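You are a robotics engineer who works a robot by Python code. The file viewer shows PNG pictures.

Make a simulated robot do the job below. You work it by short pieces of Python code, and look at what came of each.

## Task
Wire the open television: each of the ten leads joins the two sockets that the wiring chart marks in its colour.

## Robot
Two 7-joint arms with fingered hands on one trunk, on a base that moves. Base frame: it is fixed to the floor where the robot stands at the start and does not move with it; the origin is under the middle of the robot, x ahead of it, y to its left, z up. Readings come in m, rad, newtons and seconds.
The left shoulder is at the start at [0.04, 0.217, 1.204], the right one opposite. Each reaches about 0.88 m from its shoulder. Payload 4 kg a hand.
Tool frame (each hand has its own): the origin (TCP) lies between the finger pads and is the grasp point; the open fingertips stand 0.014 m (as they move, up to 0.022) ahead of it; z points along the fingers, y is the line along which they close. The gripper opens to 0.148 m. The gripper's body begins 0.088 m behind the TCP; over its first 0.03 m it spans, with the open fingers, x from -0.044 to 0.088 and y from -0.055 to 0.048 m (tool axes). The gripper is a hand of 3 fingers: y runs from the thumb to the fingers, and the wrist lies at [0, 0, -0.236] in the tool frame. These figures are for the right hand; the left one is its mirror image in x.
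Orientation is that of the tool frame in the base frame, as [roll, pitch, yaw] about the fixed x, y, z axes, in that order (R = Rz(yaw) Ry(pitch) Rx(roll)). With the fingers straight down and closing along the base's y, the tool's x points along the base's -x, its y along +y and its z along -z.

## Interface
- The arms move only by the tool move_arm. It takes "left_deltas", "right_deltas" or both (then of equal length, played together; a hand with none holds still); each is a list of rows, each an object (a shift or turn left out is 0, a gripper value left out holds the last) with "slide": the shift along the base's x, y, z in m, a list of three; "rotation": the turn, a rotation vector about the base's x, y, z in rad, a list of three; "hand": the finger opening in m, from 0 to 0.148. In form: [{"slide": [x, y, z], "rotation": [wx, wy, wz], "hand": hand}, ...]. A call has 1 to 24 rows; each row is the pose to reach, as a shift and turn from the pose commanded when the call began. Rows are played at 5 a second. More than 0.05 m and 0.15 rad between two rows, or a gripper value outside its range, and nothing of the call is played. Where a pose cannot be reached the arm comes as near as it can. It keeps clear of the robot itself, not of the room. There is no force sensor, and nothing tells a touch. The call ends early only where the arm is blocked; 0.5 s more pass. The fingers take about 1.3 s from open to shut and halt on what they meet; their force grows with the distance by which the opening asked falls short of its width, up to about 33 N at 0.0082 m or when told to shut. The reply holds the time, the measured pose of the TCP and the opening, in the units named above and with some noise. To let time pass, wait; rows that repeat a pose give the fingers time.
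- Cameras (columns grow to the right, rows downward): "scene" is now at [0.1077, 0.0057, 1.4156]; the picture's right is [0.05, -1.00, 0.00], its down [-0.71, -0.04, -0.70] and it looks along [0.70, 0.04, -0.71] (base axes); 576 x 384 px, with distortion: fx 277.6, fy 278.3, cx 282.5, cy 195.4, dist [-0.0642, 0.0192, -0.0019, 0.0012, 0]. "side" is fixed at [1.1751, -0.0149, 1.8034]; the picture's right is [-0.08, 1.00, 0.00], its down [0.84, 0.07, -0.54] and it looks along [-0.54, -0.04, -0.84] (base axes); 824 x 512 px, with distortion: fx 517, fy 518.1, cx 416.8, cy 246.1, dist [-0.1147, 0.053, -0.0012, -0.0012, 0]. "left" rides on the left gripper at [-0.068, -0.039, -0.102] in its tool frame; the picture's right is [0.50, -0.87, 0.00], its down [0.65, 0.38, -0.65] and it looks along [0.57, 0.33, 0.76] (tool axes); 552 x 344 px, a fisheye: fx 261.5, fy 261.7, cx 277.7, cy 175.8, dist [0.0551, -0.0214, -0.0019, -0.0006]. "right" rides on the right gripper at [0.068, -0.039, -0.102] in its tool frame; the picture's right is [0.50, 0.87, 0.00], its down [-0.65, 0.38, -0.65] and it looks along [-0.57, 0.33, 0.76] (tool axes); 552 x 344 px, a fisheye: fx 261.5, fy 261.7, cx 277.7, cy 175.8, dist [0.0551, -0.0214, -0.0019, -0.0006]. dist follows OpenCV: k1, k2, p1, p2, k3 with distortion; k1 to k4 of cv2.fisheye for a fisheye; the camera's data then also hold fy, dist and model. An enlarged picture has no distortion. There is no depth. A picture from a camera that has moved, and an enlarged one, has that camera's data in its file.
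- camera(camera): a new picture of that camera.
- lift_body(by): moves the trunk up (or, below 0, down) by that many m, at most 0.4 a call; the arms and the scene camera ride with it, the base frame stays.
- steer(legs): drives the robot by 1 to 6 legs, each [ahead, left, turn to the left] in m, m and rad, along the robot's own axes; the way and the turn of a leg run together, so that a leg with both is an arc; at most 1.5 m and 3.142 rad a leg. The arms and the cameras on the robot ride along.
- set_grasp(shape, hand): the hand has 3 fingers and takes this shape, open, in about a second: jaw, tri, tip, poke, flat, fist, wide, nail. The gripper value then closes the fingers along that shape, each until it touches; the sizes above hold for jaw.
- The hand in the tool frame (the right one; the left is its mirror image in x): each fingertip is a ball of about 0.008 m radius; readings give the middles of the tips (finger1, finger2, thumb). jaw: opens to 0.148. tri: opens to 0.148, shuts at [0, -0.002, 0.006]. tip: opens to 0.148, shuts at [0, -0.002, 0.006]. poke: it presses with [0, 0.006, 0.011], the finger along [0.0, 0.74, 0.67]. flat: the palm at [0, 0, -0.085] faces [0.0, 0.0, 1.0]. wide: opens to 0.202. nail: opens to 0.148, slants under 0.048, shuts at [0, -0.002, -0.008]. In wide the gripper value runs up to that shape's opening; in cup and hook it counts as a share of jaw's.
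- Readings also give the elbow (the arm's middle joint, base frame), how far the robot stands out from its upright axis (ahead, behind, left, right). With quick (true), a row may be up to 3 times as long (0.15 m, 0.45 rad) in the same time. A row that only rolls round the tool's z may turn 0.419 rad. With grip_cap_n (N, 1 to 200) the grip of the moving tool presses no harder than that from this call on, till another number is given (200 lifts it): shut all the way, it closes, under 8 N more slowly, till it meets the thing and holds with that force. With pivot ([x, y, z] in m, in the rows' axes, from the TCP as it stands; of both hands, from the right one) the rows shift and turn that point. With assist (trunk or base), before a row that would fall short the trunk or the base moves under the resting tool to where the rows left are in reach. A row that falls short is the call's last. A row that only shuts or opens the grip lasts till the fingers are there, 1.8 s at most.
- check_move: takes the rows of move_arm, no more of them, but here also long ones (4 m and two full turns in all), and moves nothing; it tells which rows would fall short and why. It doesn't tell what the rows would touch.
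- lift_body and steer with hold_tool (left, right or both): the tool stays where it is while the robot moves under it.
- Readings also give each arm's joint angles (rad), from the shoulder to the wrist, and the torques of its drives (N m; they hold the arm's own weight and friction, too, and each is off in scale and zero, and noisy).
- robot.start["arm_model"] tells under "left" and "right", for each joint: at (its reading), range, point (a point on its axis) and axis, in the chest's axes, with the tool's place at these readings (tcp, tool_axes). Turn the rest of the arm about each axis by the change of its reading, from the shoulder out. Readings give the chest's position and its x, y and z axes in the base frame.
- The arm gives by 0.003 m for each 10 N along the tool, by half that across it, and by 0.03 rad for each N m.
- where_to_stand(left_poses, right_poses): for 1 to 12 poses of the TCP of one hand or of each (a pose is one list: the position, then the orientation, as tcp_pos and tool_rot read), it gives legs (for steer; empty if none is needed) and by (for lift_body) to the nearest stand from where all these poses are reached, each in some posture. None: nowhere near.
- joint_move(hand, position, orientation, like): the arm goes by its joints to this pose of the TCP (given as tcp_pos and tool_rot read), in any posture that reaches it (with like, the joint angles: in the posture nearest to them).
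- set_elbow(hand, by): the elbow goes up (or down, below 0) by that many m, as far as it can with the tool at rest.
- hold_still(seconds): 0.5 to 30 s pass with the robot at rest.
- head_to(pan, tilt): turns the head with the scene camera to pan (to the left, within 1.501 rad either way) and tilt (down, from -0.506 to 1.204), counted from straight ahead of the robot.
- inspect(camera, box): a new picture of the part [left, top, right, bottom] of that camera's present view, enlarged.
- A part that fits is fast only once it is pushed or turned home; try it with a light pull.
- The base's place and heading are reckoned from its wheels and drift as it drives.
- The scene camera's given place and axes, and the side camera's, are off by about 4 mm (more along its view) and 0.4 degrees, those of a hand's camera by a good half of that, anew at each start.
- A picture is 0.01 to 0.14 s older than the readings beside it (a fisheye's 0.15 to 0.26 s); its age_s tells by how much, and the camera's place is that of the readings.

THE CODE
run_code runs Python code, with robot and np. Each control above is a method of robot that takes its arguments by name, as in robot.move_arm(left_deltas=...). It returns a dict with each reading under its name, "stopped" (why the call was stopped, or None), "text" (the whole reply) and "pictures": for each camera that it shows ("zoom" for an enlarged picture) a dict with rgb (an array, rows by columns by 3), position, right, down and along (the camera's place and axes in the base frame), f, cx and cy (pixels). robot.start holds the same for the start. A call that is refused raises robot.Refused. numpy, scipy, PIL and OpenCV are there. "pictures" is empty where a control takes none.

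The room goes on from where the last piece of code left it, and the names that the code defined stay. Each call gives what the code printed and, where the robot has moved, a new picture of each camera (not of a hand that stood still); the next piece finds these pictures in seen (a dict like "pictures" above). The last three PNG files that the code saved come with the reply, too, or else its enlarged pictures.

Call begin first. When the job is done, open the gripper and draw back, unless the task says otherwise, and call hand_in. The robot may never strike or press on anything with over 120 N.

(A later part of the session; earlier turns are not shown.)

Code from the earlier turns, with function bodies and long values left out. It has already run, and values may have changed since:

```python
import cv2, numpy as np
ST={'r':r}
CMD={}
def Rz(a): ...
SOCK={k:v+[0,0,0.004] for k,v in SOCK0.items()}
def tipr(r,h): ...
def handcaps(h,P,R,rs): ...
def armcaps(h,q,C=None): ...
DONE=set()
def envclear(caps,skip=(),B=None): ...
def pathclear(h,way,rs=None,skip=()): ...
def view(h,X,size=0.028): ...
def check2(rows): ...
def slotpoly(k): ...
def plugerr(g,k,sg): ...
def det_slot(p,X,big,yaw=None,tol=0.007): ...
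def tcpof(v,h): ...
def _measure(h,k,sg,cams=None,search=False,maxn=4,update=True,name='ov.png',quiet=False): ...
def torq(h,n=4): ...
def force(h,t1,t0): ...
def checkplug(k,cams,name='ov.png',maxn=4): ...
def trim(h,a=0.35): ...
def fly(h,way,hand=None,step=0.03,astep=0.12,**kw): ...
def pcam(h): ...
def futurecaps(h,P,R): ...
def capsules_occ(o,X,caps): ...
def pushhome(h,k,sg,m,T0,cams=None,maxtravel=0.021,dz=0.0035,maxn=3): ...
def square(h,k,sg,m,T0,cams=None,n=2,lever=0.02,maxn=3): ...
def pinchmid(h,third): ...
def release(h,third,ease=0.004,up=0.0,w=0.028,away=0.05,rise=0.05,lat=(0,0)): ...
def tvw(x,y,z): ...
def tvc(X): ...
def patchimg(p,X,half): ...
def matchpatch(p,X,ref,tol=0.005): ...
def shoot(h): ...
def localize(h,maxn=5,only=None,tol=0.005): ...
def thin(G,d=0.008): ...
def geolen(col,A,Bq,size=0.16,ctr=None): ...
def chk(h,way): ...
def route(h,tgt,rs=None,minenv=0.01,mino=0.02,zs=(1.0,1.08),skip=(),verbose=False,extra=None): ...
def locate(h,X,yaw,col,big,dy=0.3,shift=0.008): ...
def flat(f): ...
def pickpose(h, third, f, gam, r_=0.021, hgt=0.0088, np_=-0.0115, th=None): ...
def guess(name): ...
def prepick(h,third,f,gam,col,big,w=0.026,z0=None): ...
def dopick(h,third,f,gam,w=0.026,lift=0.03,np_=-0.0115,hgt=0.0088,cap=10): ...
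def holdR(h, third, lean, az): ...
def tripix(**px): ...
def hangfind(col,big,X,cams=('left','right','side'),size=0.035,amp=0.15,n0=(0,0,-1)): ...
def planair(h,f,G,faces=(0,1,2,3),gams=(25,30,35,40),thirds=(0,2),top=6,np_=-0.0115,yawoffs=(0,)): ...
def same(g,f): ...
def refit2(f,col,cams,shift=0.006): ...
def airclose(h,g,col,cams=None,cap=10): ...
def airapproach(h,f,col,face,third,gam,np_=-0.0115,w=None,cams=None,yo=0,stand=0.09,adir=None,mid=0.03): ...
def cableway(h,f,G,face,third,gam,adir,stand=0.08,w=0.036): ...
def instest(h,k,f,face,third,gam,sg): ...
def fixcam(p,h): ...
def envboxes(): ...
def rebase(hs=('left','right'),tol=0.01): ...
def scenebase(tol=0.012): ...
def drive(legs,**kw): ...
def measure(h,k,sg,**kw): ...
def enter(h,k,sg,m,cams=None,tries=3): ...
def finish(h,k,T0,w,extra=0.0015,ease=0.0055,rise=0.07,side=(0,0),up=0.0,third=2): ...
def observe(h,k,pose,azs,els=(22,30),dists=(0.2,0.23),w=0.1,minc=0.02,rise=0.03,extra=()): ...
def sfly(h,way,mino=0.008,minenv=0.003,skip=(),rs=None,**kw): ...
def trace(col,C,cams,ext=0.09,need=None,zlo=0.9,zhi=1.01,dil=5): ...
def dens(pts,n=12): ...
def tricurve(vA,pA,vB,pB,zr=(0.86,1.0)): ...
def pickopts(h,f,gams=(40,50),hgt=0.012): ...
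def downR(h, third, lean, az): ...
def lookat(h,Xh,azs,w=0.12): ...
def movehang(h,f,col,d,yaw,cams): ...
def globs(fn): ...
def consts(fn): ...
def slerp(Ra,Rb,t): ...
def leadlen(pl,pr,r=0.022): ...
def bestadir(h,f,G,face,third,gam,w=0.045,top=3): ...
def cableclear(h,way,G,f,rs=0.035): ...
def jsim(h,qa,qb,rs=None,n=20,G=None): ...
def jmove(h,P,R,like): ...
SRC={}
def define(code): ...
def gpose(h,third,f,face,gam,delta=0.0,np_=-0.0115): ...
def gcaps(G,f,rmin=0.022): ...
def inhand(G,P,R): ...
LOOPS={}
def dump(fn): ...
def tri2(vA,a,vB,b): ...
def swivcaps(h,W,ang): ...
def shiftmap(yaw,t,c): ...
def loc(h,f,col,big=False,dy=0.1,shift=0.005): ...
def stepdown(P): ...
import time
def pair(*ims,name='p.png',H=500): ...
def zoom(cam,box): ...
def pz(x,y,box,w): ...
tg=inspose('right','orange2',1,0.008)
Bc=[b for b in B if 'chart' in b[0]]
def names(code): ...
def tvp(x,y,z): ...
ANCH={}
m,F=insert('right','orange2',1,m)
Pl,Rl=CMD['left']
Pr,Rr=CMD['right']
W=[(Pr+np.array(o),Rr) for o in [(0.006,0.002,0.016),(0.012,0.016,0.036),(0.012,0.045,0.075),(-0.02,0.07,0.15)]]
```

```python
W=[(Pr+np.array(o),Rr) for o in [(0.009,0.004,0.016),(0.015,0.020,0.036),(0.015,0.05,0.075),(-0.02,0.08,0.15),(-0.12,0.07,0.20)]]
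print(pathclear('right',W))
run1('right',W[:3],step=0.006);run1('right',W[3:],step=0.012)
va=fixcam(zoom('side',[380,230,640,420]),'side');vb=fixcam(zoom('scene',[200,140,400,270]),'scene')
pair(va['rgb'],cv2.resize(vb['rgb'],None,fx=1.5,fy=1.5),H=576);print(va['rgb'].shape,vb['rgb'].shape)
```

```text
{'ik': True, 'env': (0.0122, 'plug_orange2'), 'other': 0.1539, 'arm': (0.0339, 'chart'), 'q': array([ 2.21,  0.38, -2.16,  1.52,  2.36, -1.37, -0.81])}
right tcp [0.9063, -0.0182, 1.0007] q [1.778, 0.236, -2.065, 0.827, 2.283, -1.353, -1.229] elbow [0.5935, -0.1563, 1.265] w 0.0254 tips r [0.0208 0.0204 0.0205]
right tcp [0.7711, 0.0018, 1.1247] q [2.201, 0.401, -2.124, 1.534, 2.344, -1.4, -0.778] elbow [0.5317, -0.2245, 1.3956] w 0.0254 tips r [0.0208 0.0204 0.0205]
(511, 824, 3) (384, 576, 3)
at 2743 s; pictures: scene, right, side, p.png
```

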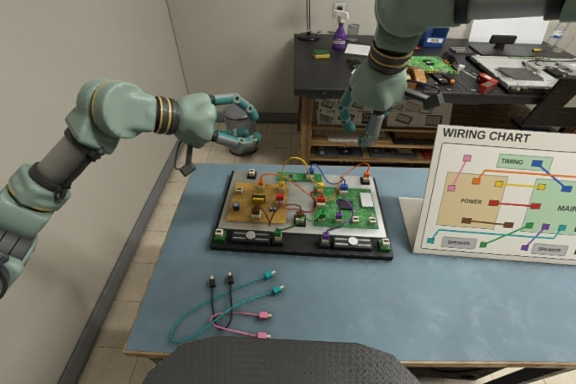

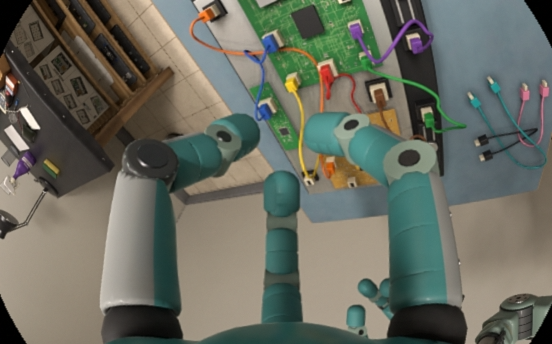

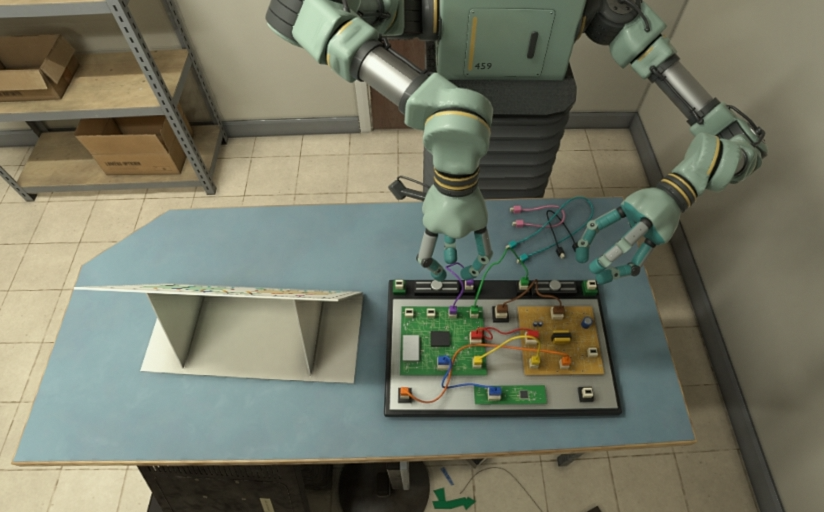

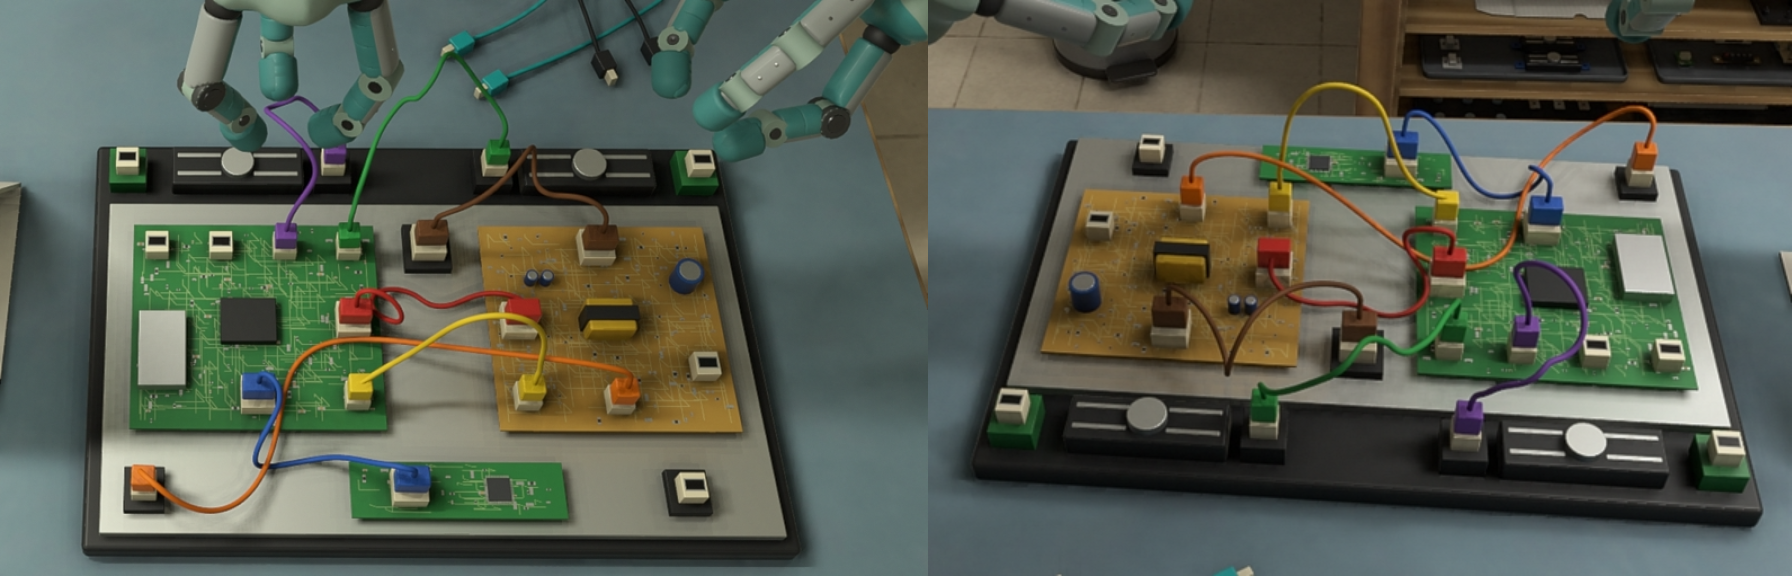

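```python
pA=np.array([(627,392),(628,372),(595,364),(540,356),(450,343),(380,338),(325,345),(293,370),(280,420),(262,465),(235,500),(205,510),(175,500),(148,478)])*511/576
pB=(np.array([(1192,180),(1197,159),(1230,153),(1280,162),(1340,195),(1400,242),(1445,267),(1490,262),(1516,225),(1530,180),(1565,140),(1620,110),(1648,115),(1647,145)])-[928,0])*384/576
LOOPS['orange']=tricurve2(va,pA,vb,pB)
for n in ('purple','green','brown'): print(n,[tuple(tvc(p).round().astype(int).tolist()) for p in LOOPS[n]])
for k in ('purple2','purple1','green1'):
    sockopts(k,DONE,gams=(12,20,28))
```

```text
length 0.431 [(170, 114, 908), (168, 110, 928), (164, 92, 937), (161, 71, 938), (157, 50, 936), (151, 31, 928), (144, 12, 920), (138, -4, 909), (132, -22, 898), (129, -41, 888), (130, -61, 885), (140, -78, 882), (156, -89, 884), (173, -94, 876), (191, -101, 877), (208, -107, 887), (224, -118, 892), (236, -130, 901), (242, -146, 908), (241, -161, 923), (231, -177, 931), (225, -179, 911)]
purple [(61, -87, 908), (53, -82, 928), (51, -77, 949), (48, -75, 968), (35, -84, 981), (18, -97, 979), (4, -96, 972), (-8, -86, 958), (-10, -71, 944), (-4, -58, 927), (-2, -51, 909)]
green [(60, -45, 910), (49, -43, 929), (36, -38, 943), (17, -31, 952), (-1, -20, 957), (-9, -3, 964), (-20, 8, 978), (-32, 21, 975), (-29, 34, 958), (-21, 46, 941), (-8, 58, 928), (-2, 59, 907)]
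brown [(58, 9, 911), (57, 17, 930), (51, 37, 939), (37, 55, 940), (20, 69, 935), (26, 76, 917), (32, 82, 898), (33, 86, 897), (43, 95, 916), (53, 110, 930), (59, 119, 913)]
purple2 l az  94   g12 ok  18.3 spkR          g20 ok  18.3 spkR          g28 ok  18.4 spkR        
purple2 l az   4   g12 ok  10.2 spkR          g20 ok   9.9 green1        g28 0.65  4.7 green1      
purple2 l az -85   g12 ok   7.6 spkR          g20 ok   5.9 spkR          g28 ok   3.5 spkR        
purple2 l az-175   g12 ok  10.2 spkR          g20 ok  10.2 spkR          g28 ok  10.2 spkR        
purple2 r az  94   g12 ok  18.3 spkR          g20 ok  18.3 spkR          g28 ok  18.4 spkR        
purple2 r az   4   g12 ok  10.2 spkR          g20 ok   9.9 green1        g28 ok   4.7 green1      
purple2 r az -85   g12 ok   7.6 spkR          g20 ok   5.9 spkR          g28 ok   3.5 spkR        
purple2 r az-175   g12 ok  10.2 spkR          g20 ok  10.2 spkR          g28 ok  10.2 spkR        
purple1 l az  94   g12 ok   6.0 green1        g20 ok   1.6 green1        g28 ok  -3.0 green1      
purple1 l az   4   g12 0.66  9.2 main          g20 0.69  6.9 main          g28 0.72  3.6 chip        
purple1 l az -85   g12 0.64  5.9 teal1         g20 0.67  1.6 teal1         g28 0.69 -3.0 teal1       
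purple1 l az-175   g12 ok   9.2 main          g20 ok   6.9 main          g28 ok   4.7 main        
purple1 r az  94   g12 ok   6.0 green1        g20 ok   1.6 green1        g28 ok  -3.0 green1      
purple1 r az   4   g12 ok   9.2 main          g20 ok   6.9 main          g28 0.65  3.6 chip        
purple1 r az -85   g12 ok   5.9 teal1         g20 ok   1.6 teal1         g28 ok  -3.0 teal1       
purple1 r az-175   g12 ok   9.2 main          g20 ok   6.9 main          g28 ok   4.7 main        
green1 l az  94   g12 ok   8.2 brown2        g20 ok   3.2 brown2        g28 ok  -1.1 brown2      
green1 l az   4   g12 0.65  7.2 red2          g20 0.67  1.8 red2          g28 0.70 -3.2 red2        
green1 l az -85   g12 ok   6.0 purple1       g20 0.64  1.6 purple1       g28 0.66 -3.0 purple1     
green1 l az-175   g12 ok   9.2 main          g20 ok   6.9 main          g28 ok   4.7 purple2     
green1 r az  94   g12 ok   8.2 brown2        g20 ok   3.2 brown2        g28 ok  -1.1 brown2      
green1 r az   4   g12 ok   7.2 red2          g20 ok   1.8 red2          g28 0.66 -3.2 red2        
green1 r az -85   g12 ok   6.0 purple1       g20 ok   1.6 purple1       g28 ok  -3.0 purple1     
green1 r az-175   g12 ok   9.2 main          g20 ok   6.9 main          g28 ok   4.7 purple2
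at 2743 s; pictures: none, as the robot has not moved
```

```python
for k,opts in (('purple2',[('right',94),('right',-175),('right',-85),('right',4)]),('purple1',[('right',-175),('right',4),('right',-85),('right',94)]),('green1',[('right',-175),('right',4),('right',-85),('right',94)])):
    for h,az in opts: looptab(h,k,az,gams=(12,),thirds=(0,2))
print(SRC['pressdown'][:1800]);dump(checkplug)
```

```text
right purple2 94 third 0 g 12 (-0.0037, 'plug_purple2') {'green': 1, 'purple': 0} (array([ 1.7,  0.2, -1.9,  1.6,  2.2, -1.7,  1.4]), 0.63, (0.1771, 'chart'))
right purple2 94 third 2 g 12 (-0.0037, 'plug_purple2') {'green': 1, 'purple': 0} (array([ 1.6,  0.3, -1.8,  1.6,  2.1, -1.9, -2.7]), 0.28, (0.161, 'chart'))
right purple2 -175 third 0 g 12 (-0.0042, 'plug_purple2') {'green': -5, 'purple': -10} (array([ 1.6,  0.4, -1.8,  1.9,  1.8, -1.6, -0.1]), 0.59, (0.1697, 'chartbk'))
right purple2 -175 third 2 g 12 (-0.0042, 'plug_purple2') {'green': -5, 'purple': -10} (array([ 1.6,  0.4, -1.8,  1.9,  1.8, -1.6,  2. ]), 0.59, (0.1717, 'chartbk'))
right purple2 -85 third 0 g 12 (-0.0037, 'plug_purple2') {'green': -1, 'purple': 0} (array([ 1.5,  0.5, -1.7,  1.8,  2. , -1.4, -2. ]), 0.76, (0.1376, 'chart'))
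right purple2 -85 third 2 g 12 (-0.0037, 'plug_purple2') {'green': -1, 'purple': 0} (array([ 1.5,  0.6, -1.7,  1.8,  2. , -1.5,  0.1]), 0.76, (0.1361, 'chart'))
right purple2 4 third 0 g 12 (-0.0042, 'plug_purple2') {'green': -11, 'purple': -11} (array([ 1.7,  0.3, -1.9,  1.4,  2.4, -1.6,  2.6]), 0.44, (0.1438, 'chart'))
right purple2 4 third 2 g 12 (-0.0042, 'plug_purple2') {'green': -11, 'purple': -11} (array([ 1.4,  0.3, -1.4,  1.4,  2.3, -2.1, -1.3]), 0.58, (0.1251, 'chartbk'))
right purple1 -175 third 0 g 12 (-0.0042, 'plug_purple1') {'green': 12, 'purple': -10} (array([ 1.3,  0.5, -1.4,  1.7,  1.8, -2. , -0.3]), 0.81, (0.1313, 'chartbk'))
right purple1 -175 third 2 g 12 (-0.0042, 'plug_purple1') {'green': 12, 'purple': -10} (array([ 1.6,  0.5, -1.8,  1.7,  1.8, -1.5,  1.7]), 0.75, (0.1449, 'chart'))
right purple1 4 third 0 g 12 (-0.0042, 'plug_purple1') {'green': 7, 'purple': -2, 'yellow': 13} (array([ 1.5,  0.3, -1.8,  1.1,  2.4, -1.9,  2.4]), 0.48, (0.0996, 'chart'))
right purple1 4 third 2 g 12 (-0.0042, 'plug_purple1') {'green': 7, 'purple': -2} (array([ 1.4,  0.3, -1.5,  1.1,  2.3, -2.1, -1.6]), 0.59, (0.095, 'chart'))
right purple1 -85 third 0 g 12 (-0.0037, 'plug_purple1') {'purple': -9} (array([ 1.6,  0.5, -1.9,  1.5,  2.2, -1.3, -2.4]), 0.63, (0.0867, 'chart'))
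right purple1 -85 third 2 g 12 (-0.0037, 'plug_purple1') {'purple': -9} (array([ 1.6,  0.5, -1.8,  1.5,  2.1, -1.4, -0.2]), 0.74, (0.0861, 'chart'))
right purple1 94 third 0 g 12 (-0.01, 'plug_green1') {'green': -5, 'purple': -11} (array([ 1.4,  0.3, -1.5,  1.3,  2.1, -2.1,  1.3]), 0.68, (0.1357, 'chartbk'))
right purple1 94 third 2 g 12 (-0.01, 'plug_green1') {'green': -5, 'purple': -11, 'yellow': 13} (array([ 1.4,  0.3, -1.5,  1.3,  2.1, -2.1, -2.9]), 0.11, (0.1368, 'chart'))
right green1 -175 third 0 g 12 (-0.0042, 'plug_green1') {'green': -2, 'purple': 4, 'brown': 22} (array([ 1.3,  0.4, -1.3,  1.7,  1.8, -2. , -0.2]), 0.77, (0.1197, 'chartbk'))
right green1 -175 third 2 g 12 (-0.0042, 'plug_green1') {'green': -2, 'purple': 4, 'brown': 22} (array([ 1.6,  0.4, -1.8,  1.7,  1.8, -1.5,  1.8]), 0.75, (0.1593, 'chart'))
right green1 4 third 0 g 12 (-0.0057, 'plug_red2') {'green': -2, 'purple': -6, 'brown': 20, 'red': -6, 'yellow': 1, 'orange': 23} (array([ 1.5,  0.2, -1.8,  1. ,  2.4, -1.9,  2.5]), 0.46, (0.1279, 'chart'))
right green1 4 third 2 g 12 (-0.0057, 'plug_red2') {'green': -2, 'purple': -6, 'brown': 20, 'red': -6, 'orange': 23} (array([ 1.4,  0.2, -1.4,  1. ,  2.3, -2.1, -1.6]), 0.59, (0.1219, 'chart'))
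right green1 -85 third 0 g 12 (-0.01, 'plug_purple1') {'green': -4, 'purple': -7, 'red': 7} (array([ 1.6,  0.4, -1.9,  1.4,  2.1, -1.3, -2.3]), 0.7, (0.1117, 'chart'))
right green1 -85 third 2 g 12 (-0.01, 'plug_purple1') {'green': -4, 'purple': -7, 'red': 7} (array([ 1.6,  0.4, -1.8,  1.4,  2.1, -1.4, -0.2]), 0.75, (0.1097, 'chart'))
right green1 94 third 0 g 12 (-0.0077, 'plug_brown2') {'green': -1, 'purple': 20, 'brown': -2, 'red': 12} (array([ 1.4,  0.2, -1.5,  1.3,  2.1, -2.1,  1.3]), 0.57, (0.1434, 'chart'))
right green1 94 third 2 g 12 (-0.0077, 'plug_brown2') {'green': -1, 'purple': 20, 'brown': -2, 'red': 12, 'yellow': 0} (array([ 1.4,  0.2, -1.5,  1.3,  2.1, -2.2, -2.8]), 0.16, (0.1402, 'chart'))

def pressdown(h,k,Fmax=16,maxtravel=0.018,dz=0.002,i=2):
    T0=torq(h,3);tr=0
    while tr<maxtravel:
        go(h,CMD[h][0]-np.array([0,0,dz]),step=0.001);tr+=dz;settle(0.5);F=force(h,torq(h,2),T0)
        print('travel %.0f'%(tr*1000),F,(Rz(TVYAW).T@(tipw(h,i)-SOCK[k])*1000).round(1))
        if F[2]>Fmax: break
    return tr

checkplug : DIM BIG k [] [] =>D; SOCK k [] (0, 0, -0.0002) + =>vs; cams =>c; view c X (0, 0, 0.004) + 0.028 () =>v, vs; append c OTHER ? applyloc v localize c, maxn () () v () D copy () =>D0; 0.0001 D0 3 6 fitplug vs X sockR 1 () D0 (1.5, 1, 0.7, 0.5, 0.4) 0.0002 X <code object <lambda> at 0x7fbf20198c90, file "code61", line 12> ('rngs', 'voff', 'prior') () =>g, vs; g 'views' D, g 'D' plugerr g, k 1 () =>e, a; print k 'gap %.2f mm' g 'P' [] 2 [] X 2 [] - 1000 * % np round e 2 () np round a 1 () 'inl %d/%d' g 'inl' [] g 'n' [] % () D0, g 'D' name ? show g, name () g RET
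at 2743 s; pictures: none, as the robot has not moved
```

```python
Xm=tvp(35,-68,896)
er=planeye('right','purple1',X=Xm,azr=(200,290),elr=(25,40),dr=(0.19,0.25),top=2)
el=planeye('left','purple1',X=Xm,poseo=er[0],azr=(130,185),elr=(25,40),dr=(0.2,0.27),top=3)
```

```text
eye [-79. -55. 943.] [ 0.16  0.56 -0.81] vis 0.0070 el 26 dist 0.20 az 222 rot 35 [ 1.76  0.79 -2.09  2.29  1.31 -0.72 -0.59]
eye [-74. -45. 953.] [ 0.32  0.51 -0.8 ] vis 0.0070 el 26 dist 0.21 az 211 rot 29 [ 1.8   0.71 -2.13  2.4   0.98 -0.91  0.15]
eye [ 38.   4. 980.] [ 0.43 -0.39 -0.81] vis 0.0070 el 36 dist 0.21 az 131 rot 31 [ 1.2   0.42 -1.19  1.93 -2.64  1.62  2.58]
eye [   5.    0. 1007.] [ 0.26 -0.7  -0.66] vis 0.0070 el 35 dist 0.24 az 130 rot 29 [ 1.03  0.51 -0.95  1.94 -2.23  1.39  2.41]
eye [ 23.  -3. 983.] [ 0.39 -0.61 -0.69] vis 0.0070 el 37 dist 0.22 az 138 rot 42 [ 0.97  0.46 -0.94  1.97 -2.51  1.47  2.83]
at 2743 s; pictures: none, as the robot has not moved
```

```python
W,pen=plan_one('right',er[0],up0=0,lift=0.10)
if pen<0.1: run1('right',W)
ims=[]
for k in ('purple2','purple1','green1','green2'):
    ims.append(view('right',SOCK[k]+np.array([0,0,0.003]),0.02)['rgb'])
pair(*ims,H=450)
```

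```text
right roll -13 penalty 0.00 {'other': 0.136, 'loops': 0.028, 'env': 0.046, 'mg': 0.2, 'q': array([ 1.7,  0.8, -2. ,  2.3,  1.3, -0.8, -0.6]), 'arms': 0.247, 'armenv': 0.208} 0
right tcp [0.5932, 0.0409, 0.9429] q [1.695, 0.815, -2.005, 2.302, 1.323, -0.792, -0.586] elbow [0.5242, -0.3553, 1.2293] w 0.0254 tips r [0.0208 0.0204 0.0205]
at 2768 s; pictures: scene, right, side, p.png
```

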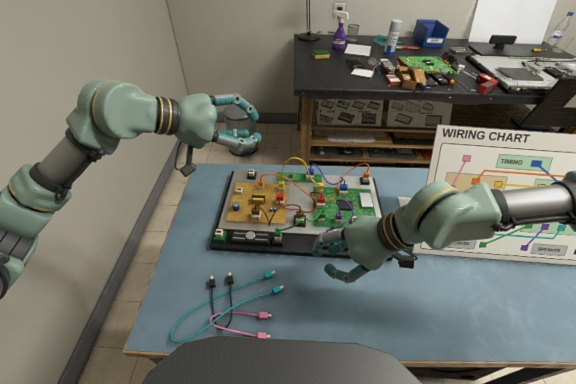

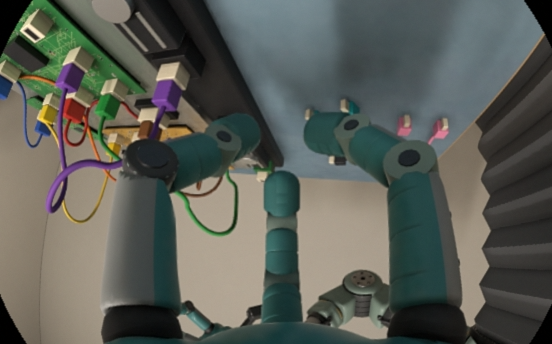

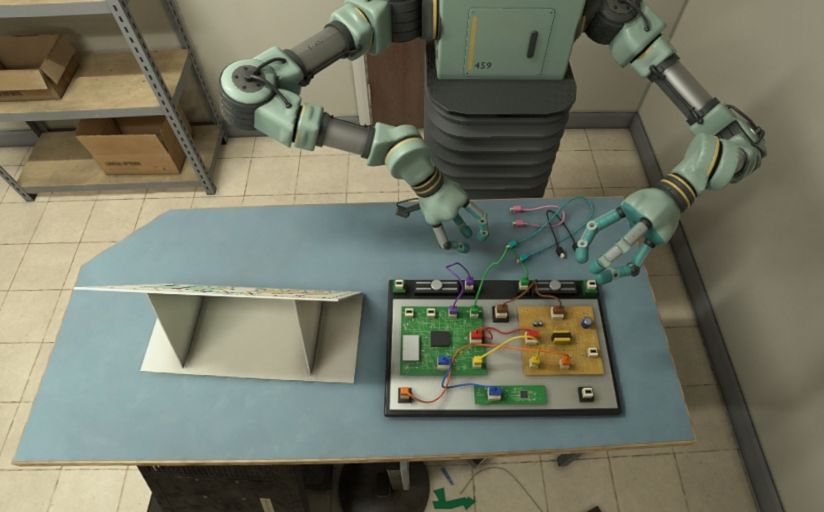

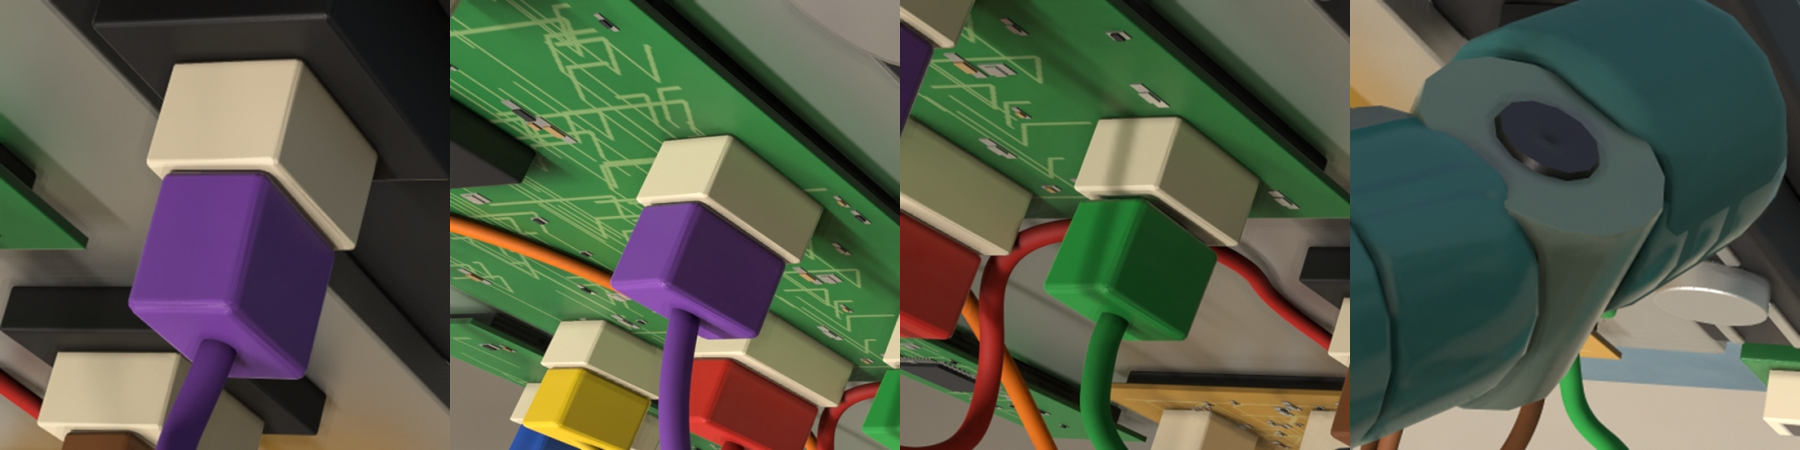

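```python
define('''
def repushopts(k,hands=('right',),gams=(8,14,20,28),top=6,w=0.019,azs=(94,4,-85,-175)):
    fs=dict(P=SOCK[k],R=sockR(1),D=DIM[BIG[k]]);LC=loopcaps();B=[b for b in envboxes() if b[0] not in (k,'plug_'+k)];res=[]
    for h in hands:
      for azw in azs:
        fc=min(range(4),key=lambda fc:-(gpose(h,2,fs,fc,0)[1]@fdirs(h)[2])@dirv(np.radians(azw),0))
        for gm in gams:
            P,R=gpose(h,2,fs,fc,np.radians(gm),0,-0.0135);e0=envclear(handcaps(h,P,R,[w]*3),B=B)
            if e0[0]<0.001 or np.linalg.norm(P-0.236*R[:,2]-SH[h])>0.64: continue
            best=None
            for az in range(0,360,20):
                for el in (5,25,45,65,89):
                    if el==89 and az: continue
                    for up in (0.012,0.022):
                        d=np.array([np.cos(np.radians(az))*np.cos(np.radians(el)),np.sin(np.radians(az))*np.cos(np.radians(el)),np.sin(np.radians(el))])
                        pts=[P,P+np.array([0,0,up/2])]+[P+np.array([0,0,up])+d*s for s in np.arange(0,0.1,0.008)];lo=1
                        for p in pts:
                            lo=min(lo,capclear(handcaps(h,p,R,[w]*3)[:10],LC))
                            if best and lo<best[0]: break
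                        if best is None or lo>best[0]:
                            en=min(envclear(handcaps(h,p,R,[w]*3))[0] for p in pts[3:])
                            if en>0.002: best=(lo,az,el,up,en)
            if best: res.append((best[0],h,azw,gm,best[1:],e0))
    res.sort(key=lambda r:-r[0])
    for r in res[:top]: print(k,'%.4f'%r[0],r[1:])
''')
t0=time.time();repushopts('purple2');print(time.time()-t0)
```

```text
purple2 0.0006 ('right', 94, 20, (40, 45, 0.022, 0.0161), (0.0187, 'plug_green1'))
purple2 0.0003 ('right', -85, 20, (160, 25, 0.022, 0.0102), (0.0039, 'spkR'))
purple2 -0.0001 ('right', 94, 14, (40, 45, 0.022, 0.0159), (0.0188, 'plug_green1'))
purple2 -0.0029 ('right', -85, 14, (0, 45, 0.012, 0.0059), (0.0065, 'spkR'))
purple2 -0.0049 ('right', 94, 8, (20, 45, 0.012, 0.0058), (0.019, 'plug_green1'))
purple2 -0.0059 ('right', -85, 8, (0, 5, 0.022, 0.0102), (0.0092, 'spkR'))
71.45498132705688
at 2768 s; pictures: none, as the robot has not moved
```

```python
define('''
def rpose(h,k,third,azw,gam,np_=-0.0135):
    fs=dict(P=SOCK[k],R=sockR(1),D=DIM[BIG[k]]);fc=min(range(4),key=lambda fc:-(gpose(h,2,fs,fc,0)[1]@fdirs(h)[2])@dirv(np.radians(azw),0))
    return gpose(h,third,fs,fc,np.radians(gam),0,np_)
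def dv(az,el): return np.array([np.cos(np.radians(az))*np.cos(np.radians(el)),np.sin(np.radians(az))*np.cos(np.radians(el)),np.sin(np.radians(el))])
''')
P,R=rpose('right','purple2',0,94,20);d=dv(40,45);up=np.array([0,0,0.022])
for s in (0,0.02,0.04,0.06,0.08,0.1):
    hc=handcaps('right',P+up+d*s,R,[0.0205]*3);print(s,envclear(hc),loopclear('right',P+up+d*s,R))
W,pen=plan_one('right',(P+up+d*0.1,R),up0=0.1,lift=0.02)
```

```text
0 (0.0119, 'plug_purple2') {'green': 0.008, 'purple': 0.002, 'brown': 0.042, 'red': 0.073, 'yellow': 0.11, 'blue': 0.13, 'orange': 0.103}
0.02 (0.0243, 'plug_purple2') {'green': 0.004, 'purple': 0.008, 'brown': 0.035, 'red': 0.066, 'yellow': 0.099, 'blue': 0.128, 'orange': 0.101}
0.04 (0.0389, 'plug_purple2') {'green': 0.007, 'purple': 0.02, 'brown': 0.031, 'red': 0.063, 'yellow': 0.088, 'blue': 0.125, 'orange': 0.101}
0.06 (0.0456, 'plug_brown2') {'green': 0.012, 'purple': 0.032, 'brown': 0.03, 'red': 0.065, 'yellow': 0.08, 'blue': 0.126, 'orange': 0.101}
0.08 (0.0567, 'plug_brown2') {'green': 0.029, 'purple': 0.045, 'brown': 0.037, 'red': 0.069, 'yellow': 0.073, 'blue': 0.129, 'orange': 0.101}
0.1 (0.0703, 'plug_brown2') {'green': 0.047, 'purple': 0.058, 'brown': 0.048, 'red': 0.076, 'yellow': 0.066, 'blue': 0.134, 'orange': 0.102}
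right roll 109 penalty 1.82 {'other': 0.007, 'loops': 0.019, 'env': 0.062, 'mg': 0.12, 'q': array([ 2. , -0.2, -2.4,  1.1,  2.7, -1.7,  1. ]), 'arms': 0.033, 'armenv': 0.208} 199
at 2768 s; pictures: none, as the robot has not moved
```

```python
Pl,Rl=CMD['left']
W=[(tvp(60,260,1130),Rz(0.5)@Rl)]
print(pathclear('left',W),chk('left',W))
run1('left',W,step=0.02)
W,pen=plan_one('right',(P+up+d*0.1,R),up0=0.1,lift=0.02)
if pen<0.15:
    run1('right',W,step=0.015)
    run1('right',[(P+up,R)],step=0.006)
pair(zrgb('side',[400,220,600,380]),zrgb('scene',[250,150,400,270]))
```

```text
{'ik': True, 'env': (0.1822, 'teal2'), 'other': 0.2153, 'arm': (0.174, 'table'), 'q': array([ 0.9 ,  1.04, -0.59,  2.21, -2.5 ,  1.25,  2.58])} every row is in reach
left tcp [0.709, 0.3644, 1.1295] q [0.909, 1.045, -0.586, 2.224, -2.496, 1.267, 2.583] elbow [0.3359, 0.6195, 1.103] w 0.0301 tips r [0.0232 0.0224 0.0225]
right roll 109 penalty 0.72 {'other': 0.116, 'loops': 0.03, 'env': 0.062, 'mg': 0.03, 'q': array([ 2. , -0.2, -2.5,  1.1,  2.8, -1.6,  0.9]), 'arms': 0.121, 'armenv': 0.208} 199
at 2774 s; pictures: scene, left, side, p.png
```

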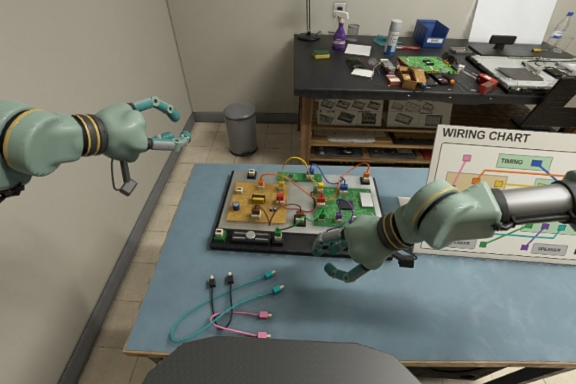

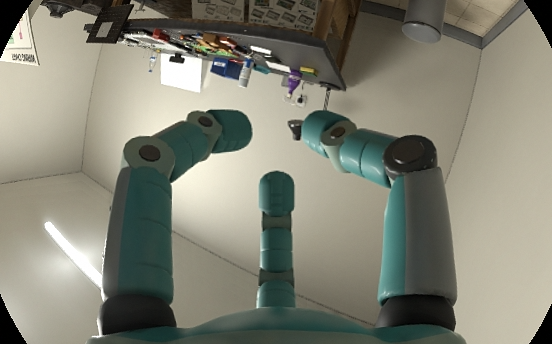

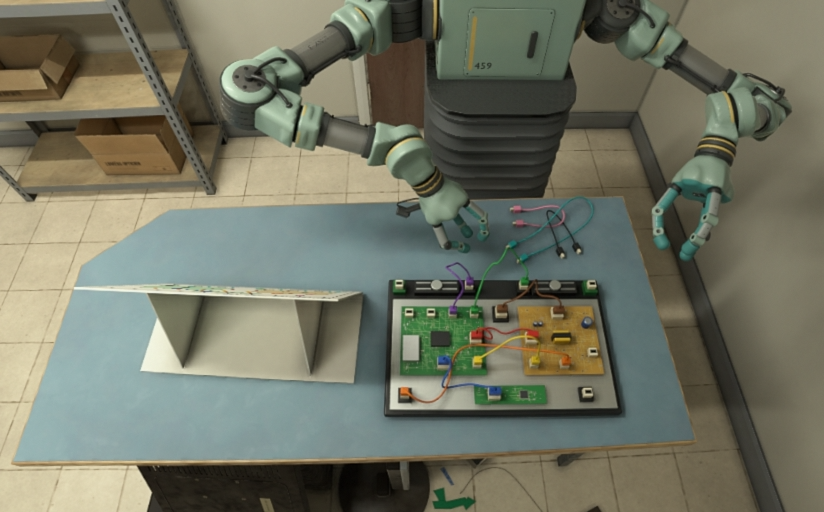

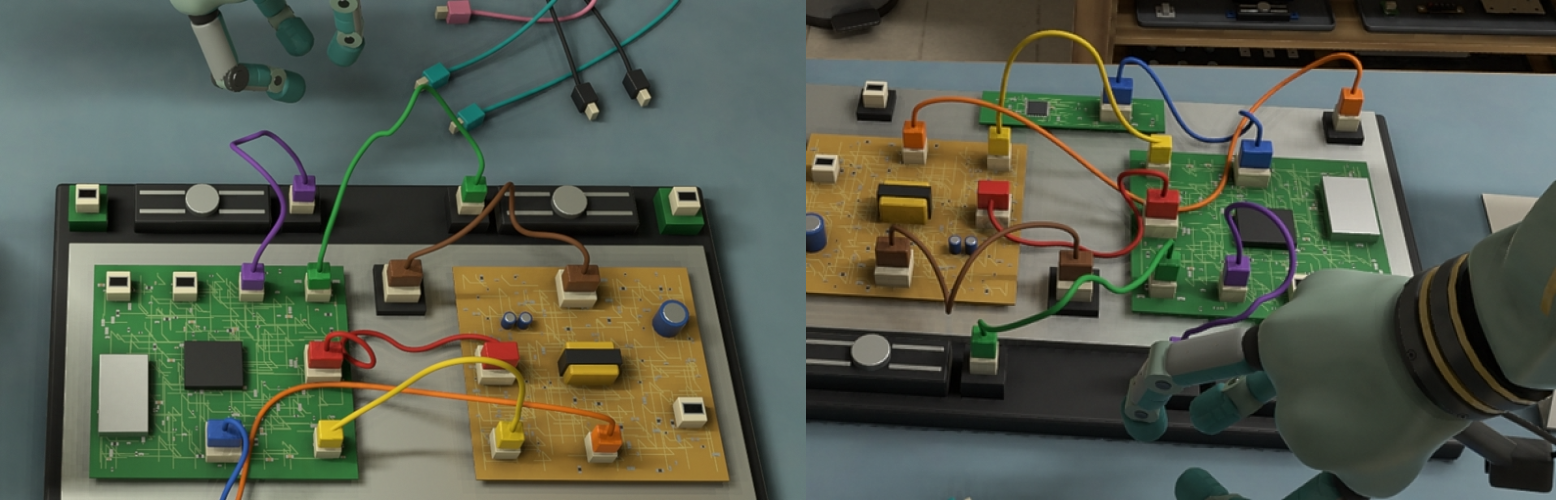

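```python
Pr,Rr=CMD['right']
A=P+up+d*0.085
W=[(Pr+np.array([0,0,0.10]),Rr),((Pr+A)/2+np.array([0,0,0.10]),slerp(Rr,R,0.6)),(A+np.array([0,0,0.03]),R),(A,R)]
print(pathclear('right',W),lclear('right',W),chk('right',W+[(P+up,R),(P,R)]))
print([ (q.round(1),round(margin('right',q),2)) for q in iksols('right',A,R,False)])
```

```text
{'ik': True, 'env': (0.0598, 'plug_brown2'), 'other': 0.1149, 'arm': (0.2145, 'chart'), 'q': array([ 2.03, -0.18, -2.46,  1.19,  2.73, -1.54,  0.9 ])} 0.028 every row is in reach
[(array([ 1.8, -0. , -2. ,  1.2,  2.5, -1.9,  1.2]), 0.37), (array([ 1.5,  0. , -1.4,  1.2,  2.5, -2.7,  1.8]), 0.15), (array([ 1.6,  0. , -1.7,  1.2, -2.5,  2.3,  2.9]), 0.08), (array([ 2.1, -0.2, -2.5,  1.2,  2.8, -1.5,  0.8]), 0.03)]
at 2774 s; pictures: scene, side
```

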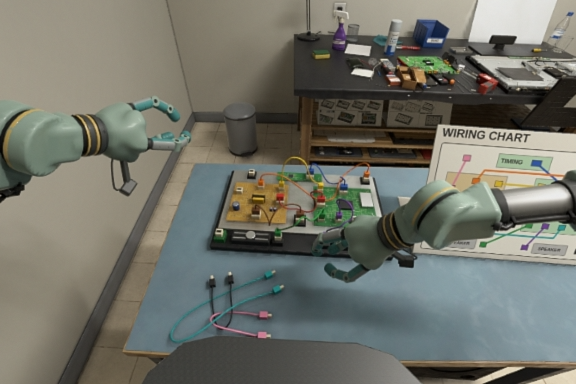

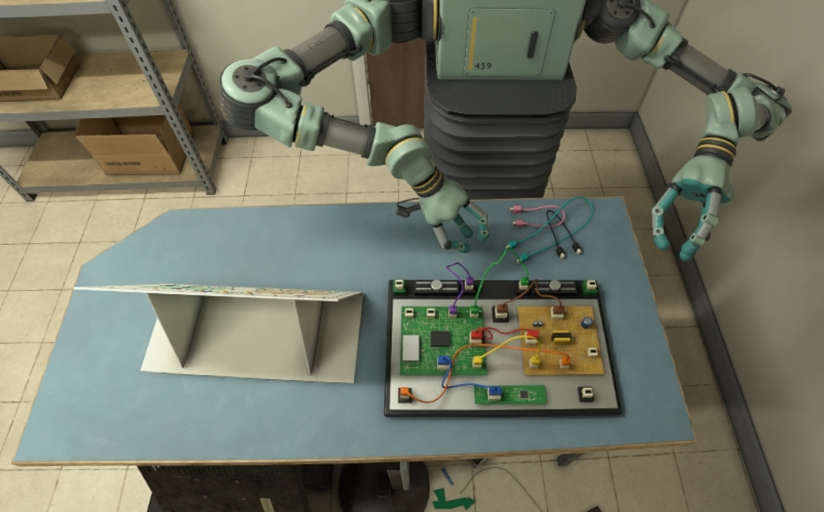

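```python
run1('right',W,step=0.015)
run1('right',[(P+up,R)],step=0.006)
pair(zrgb('side',[400,220,600,380]),zrgb('scene',[250,150,400,270]))
_=checkplug('purple2',('right',))
```

```text
right tcp [0.7159, 0.0936, 0.9936] q [1.887, -0.037, -2.103, 1.227, 2.501, -1.833, 1.183] elbow [0.5801, -0.0627, 1.3079] w 0.0254 tips r [0.0208 0.0204 0.0205]
right tcp [0.6707, 0.0545, 0.9348] q [1.847, 0.079, -2.15, 1.55, 2.313, -1.653, 1.33] elbow [0.5864, -0.1044, 1.2911] w 0.0254 tips r [0.0208 0.0204 0.0205]
purple2 gap -0.47 mm [ 0.11 -0.06 -8.67] [ 0.3 -0.2 -1.1] inl 77/79
at 2814 s; pictures: scene, right, side, p.png, ov.png
```

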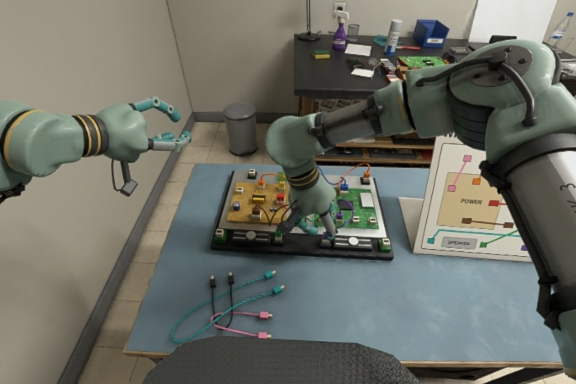

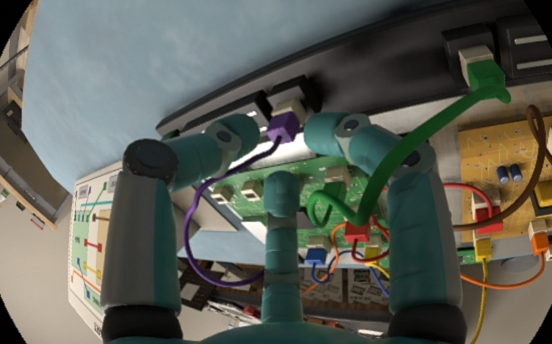

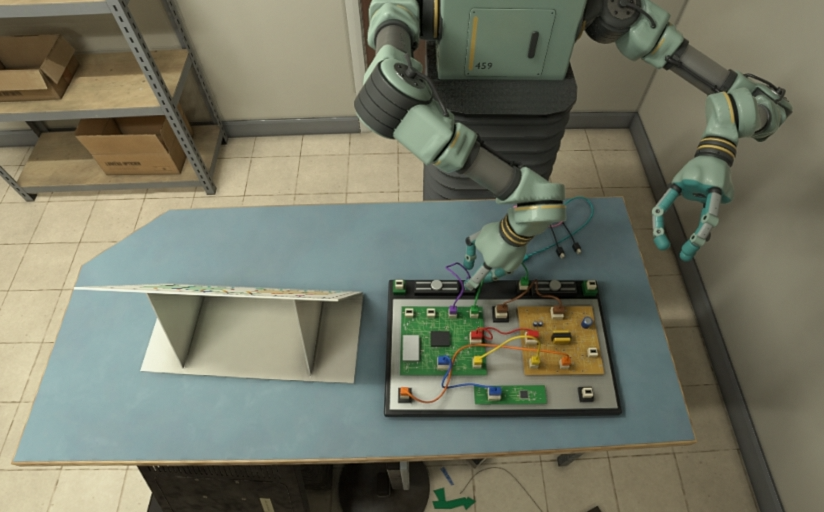

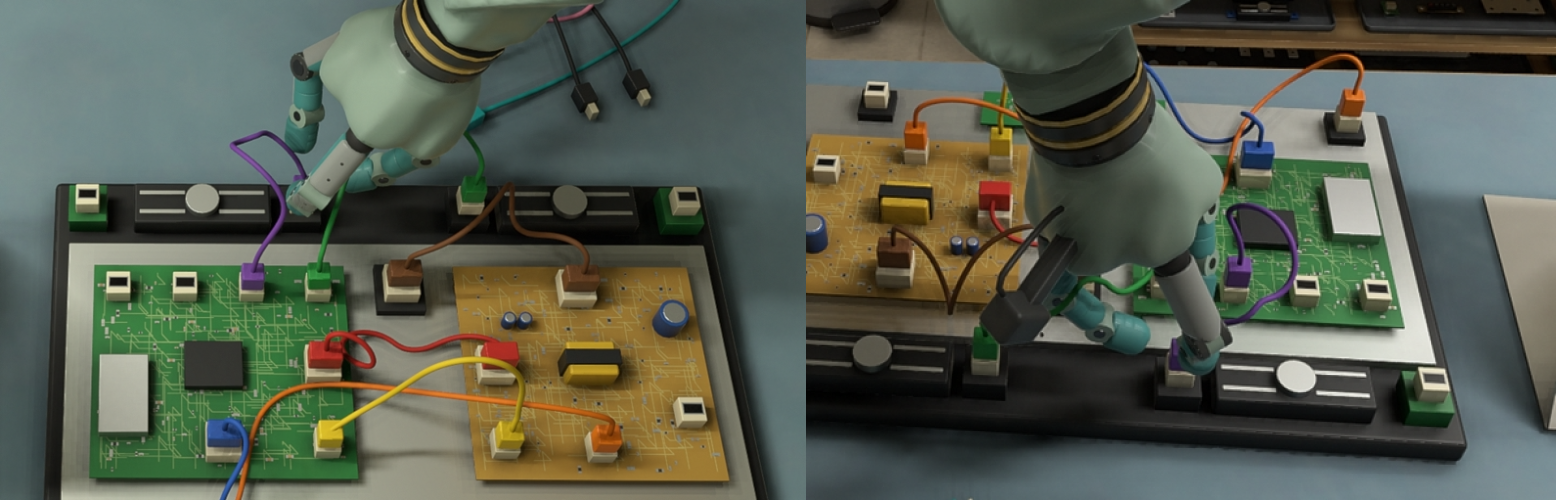

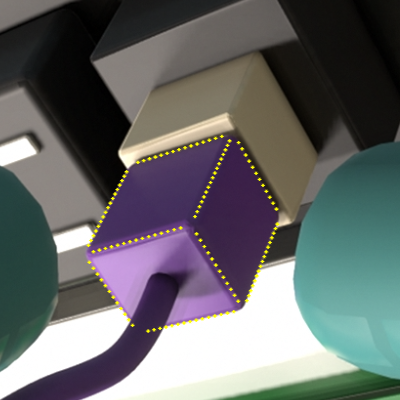

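```python
define('''
def repush2(h,k,P,R,w=0.026,lat=(0,0),Fmax=17,n=9,up=0.022):
    v0=view(h,SOCK[k]+np.array([0,0,0.003]),0.02)['rgb']
    fly(h,[(P+np.array([0,0,0.012]),R)],step=0.005);settle(0.5)
    Pt,Rt=truepose(h,localize(h,4));e=P+np.array([0,0,0.012])-Pt;print('pose error',(e*1000).round(1))
    if np.linalg.norm(e)>0.005: e=e*0
    fly(h,[(P+e,R)],step=0.004);settle(0.5);T0=torq(h,3)
    grip(h,0.0,n=5,grip_cap_n=20);settle(0.5);tp=lambda:[(Rz(TVYAW).T@(tipw(h,i)-SOCK[k]-e)*1000).round(1).tolist() for i in range(3)];print(force(h,torq(h,2),T0),tp())
    go(h,CMD[h][0]+Rz(TVYAW)@np.r_[lat,-0.003],step=0.001);lastpush(h,T0,Fmax,n);print(tp())
    release(h,k,w,rise=0.012);fly(h,[(P+np.array([0,0,up]),R)],step=0.004);settle(0.6)
    v1=view(h,SOCK[k]+np.array([0,0,0.003]),0.02)['rgb'];pair(v0,v1,H=552)
''')
repush2('right','purple2',P,R)
_=checkplug('purple2',('right',))
```

```text
pose error [ 2.1  0.2 -0.1]
[-0.6 -2.4 -5.3] [[0.2, 10.5, 11.7], [9.6, 2.6, 13.6], [-12.3, -0.8, 14.9]]
last [-0.4 -0.3  4.9]
last [0.3 1.2 7.2]
last [-1.5  0.8  9.2]
last [ 0.2  1.8 10.3]
last [-0.5  3.6 11.3]
last [-0.1  4.5 13.5]
last [-0.6  1.6 18.9]
[[-0.7, 11.1, 12.1], [8.9, 9.6, 8.9], [-12.5, 2.7, 11.0]]
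ease [0.1 3.3 9. ]
purple2 gap 0.17 mm [-0.08  0.06 -8.02] [ 3.3  0.6 -0.4] inl 71/74
at 2847 s; pictures: scene, side, p.png, ov.png
```

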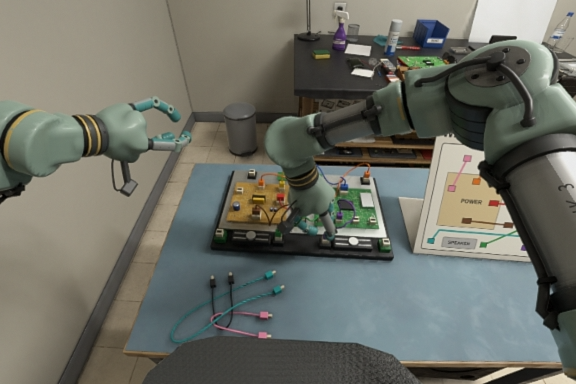

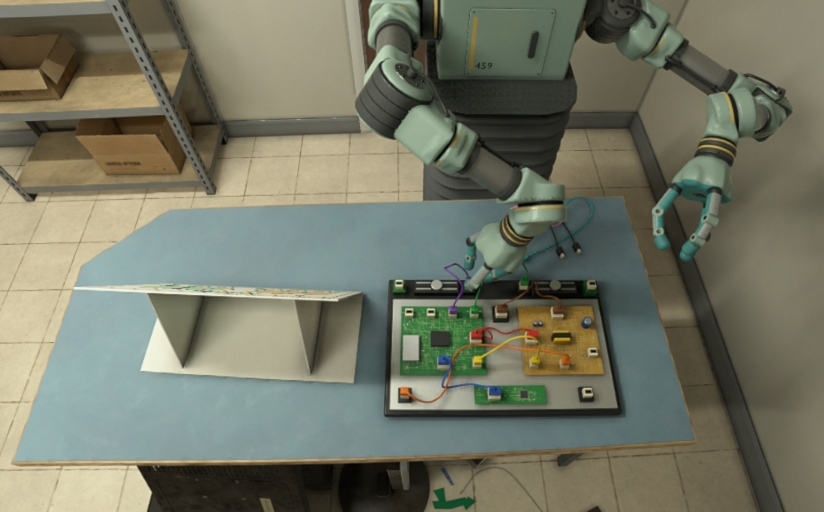

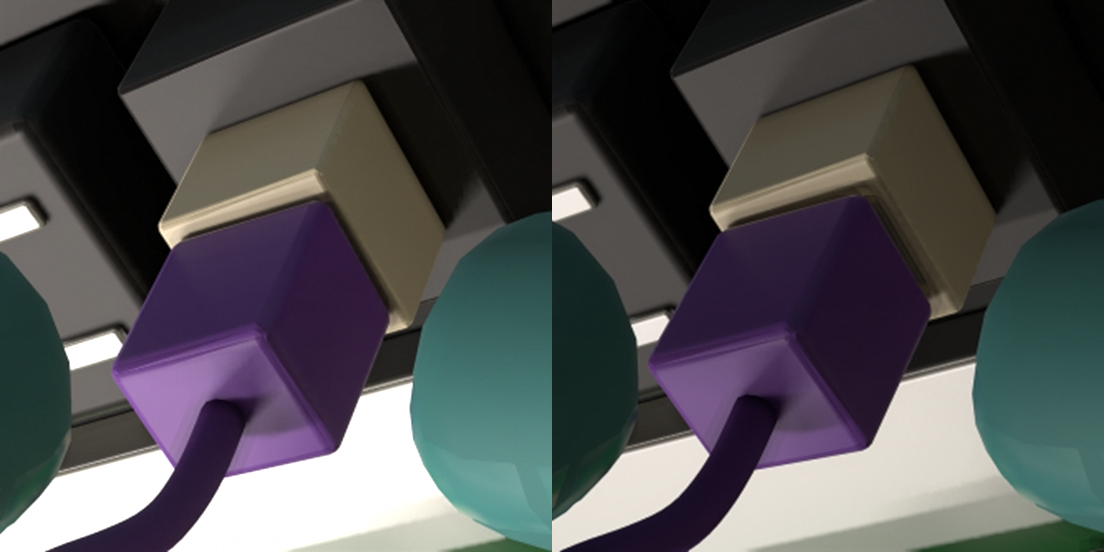

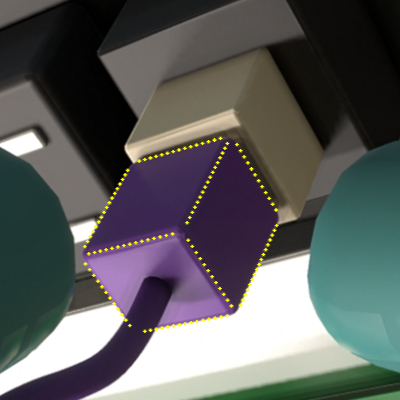

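```python
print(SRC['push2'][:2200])
out=holdscan('left','purple2',(P,R),N=60000,azr=(140,230),dr=(0.09,0.2),zr=(0.93,1.05),lar=(100,220),lnr=(0.3,1.3),elmax=30)
E=eyepick('left',out,(P,R),minvis=0.001)
```

```text
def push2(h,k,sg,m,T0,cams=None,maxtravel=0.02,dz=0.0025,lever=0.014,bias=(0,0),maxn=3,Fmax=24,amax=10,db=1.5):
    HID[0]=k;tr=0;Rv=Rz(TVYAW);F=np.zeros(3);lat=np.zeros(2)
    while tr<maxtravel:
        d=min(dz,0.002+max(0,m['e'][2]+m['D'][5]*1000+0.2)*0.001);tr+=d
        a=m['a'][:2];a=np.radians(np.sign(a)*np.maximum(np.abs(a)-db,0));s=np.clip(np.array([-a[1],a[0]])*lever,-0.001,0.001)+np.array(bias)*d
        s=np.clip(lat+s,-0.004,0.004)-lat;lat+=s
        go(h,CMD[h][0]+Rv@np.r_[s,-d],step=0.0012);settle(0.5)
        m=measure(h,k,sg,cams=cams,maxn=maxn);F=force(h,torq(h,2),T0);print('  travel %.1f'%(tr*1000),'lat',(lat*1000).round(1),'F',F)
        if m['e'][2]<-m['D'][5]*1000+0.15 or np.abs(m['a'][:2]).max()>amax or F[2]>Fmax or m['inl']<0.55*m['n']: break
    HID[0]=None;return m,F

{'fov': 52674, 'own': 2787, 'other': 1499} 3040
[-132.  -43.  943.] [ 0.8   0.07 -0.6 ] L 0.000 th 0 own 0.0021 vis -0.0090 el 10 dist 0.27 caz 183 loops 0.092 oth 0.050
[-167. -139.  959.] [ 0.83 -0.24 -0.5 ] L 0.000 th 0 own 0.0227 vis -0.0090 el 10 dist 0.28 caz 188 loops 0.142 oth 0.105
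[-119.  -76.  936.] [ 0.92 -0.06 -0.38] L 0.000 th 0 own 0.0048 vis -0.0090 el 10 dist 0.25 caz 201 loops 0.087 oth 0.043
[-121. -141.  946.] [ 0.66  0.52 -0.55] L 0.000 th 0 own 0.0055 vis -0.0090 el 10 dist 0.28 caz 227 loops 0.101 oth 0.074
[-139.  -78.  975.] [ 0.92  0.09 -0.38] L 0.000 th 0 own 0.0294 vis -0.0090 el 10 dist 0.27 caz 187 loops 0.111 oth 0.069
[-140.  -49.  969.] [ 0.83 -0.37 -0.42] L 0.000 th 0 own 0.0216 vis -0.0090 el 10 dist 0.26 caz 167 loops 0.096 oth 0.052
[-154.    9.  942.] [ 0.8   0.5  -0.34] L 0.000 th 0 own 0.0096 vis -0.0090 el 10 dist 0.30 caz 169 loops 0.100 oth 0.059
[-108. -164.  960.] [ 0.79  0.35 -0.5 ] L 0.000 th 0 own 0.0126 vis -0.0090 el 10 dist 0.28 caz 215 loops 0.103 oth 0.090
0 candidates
at 2847 s; pictures: none, as the robot has not moved
```

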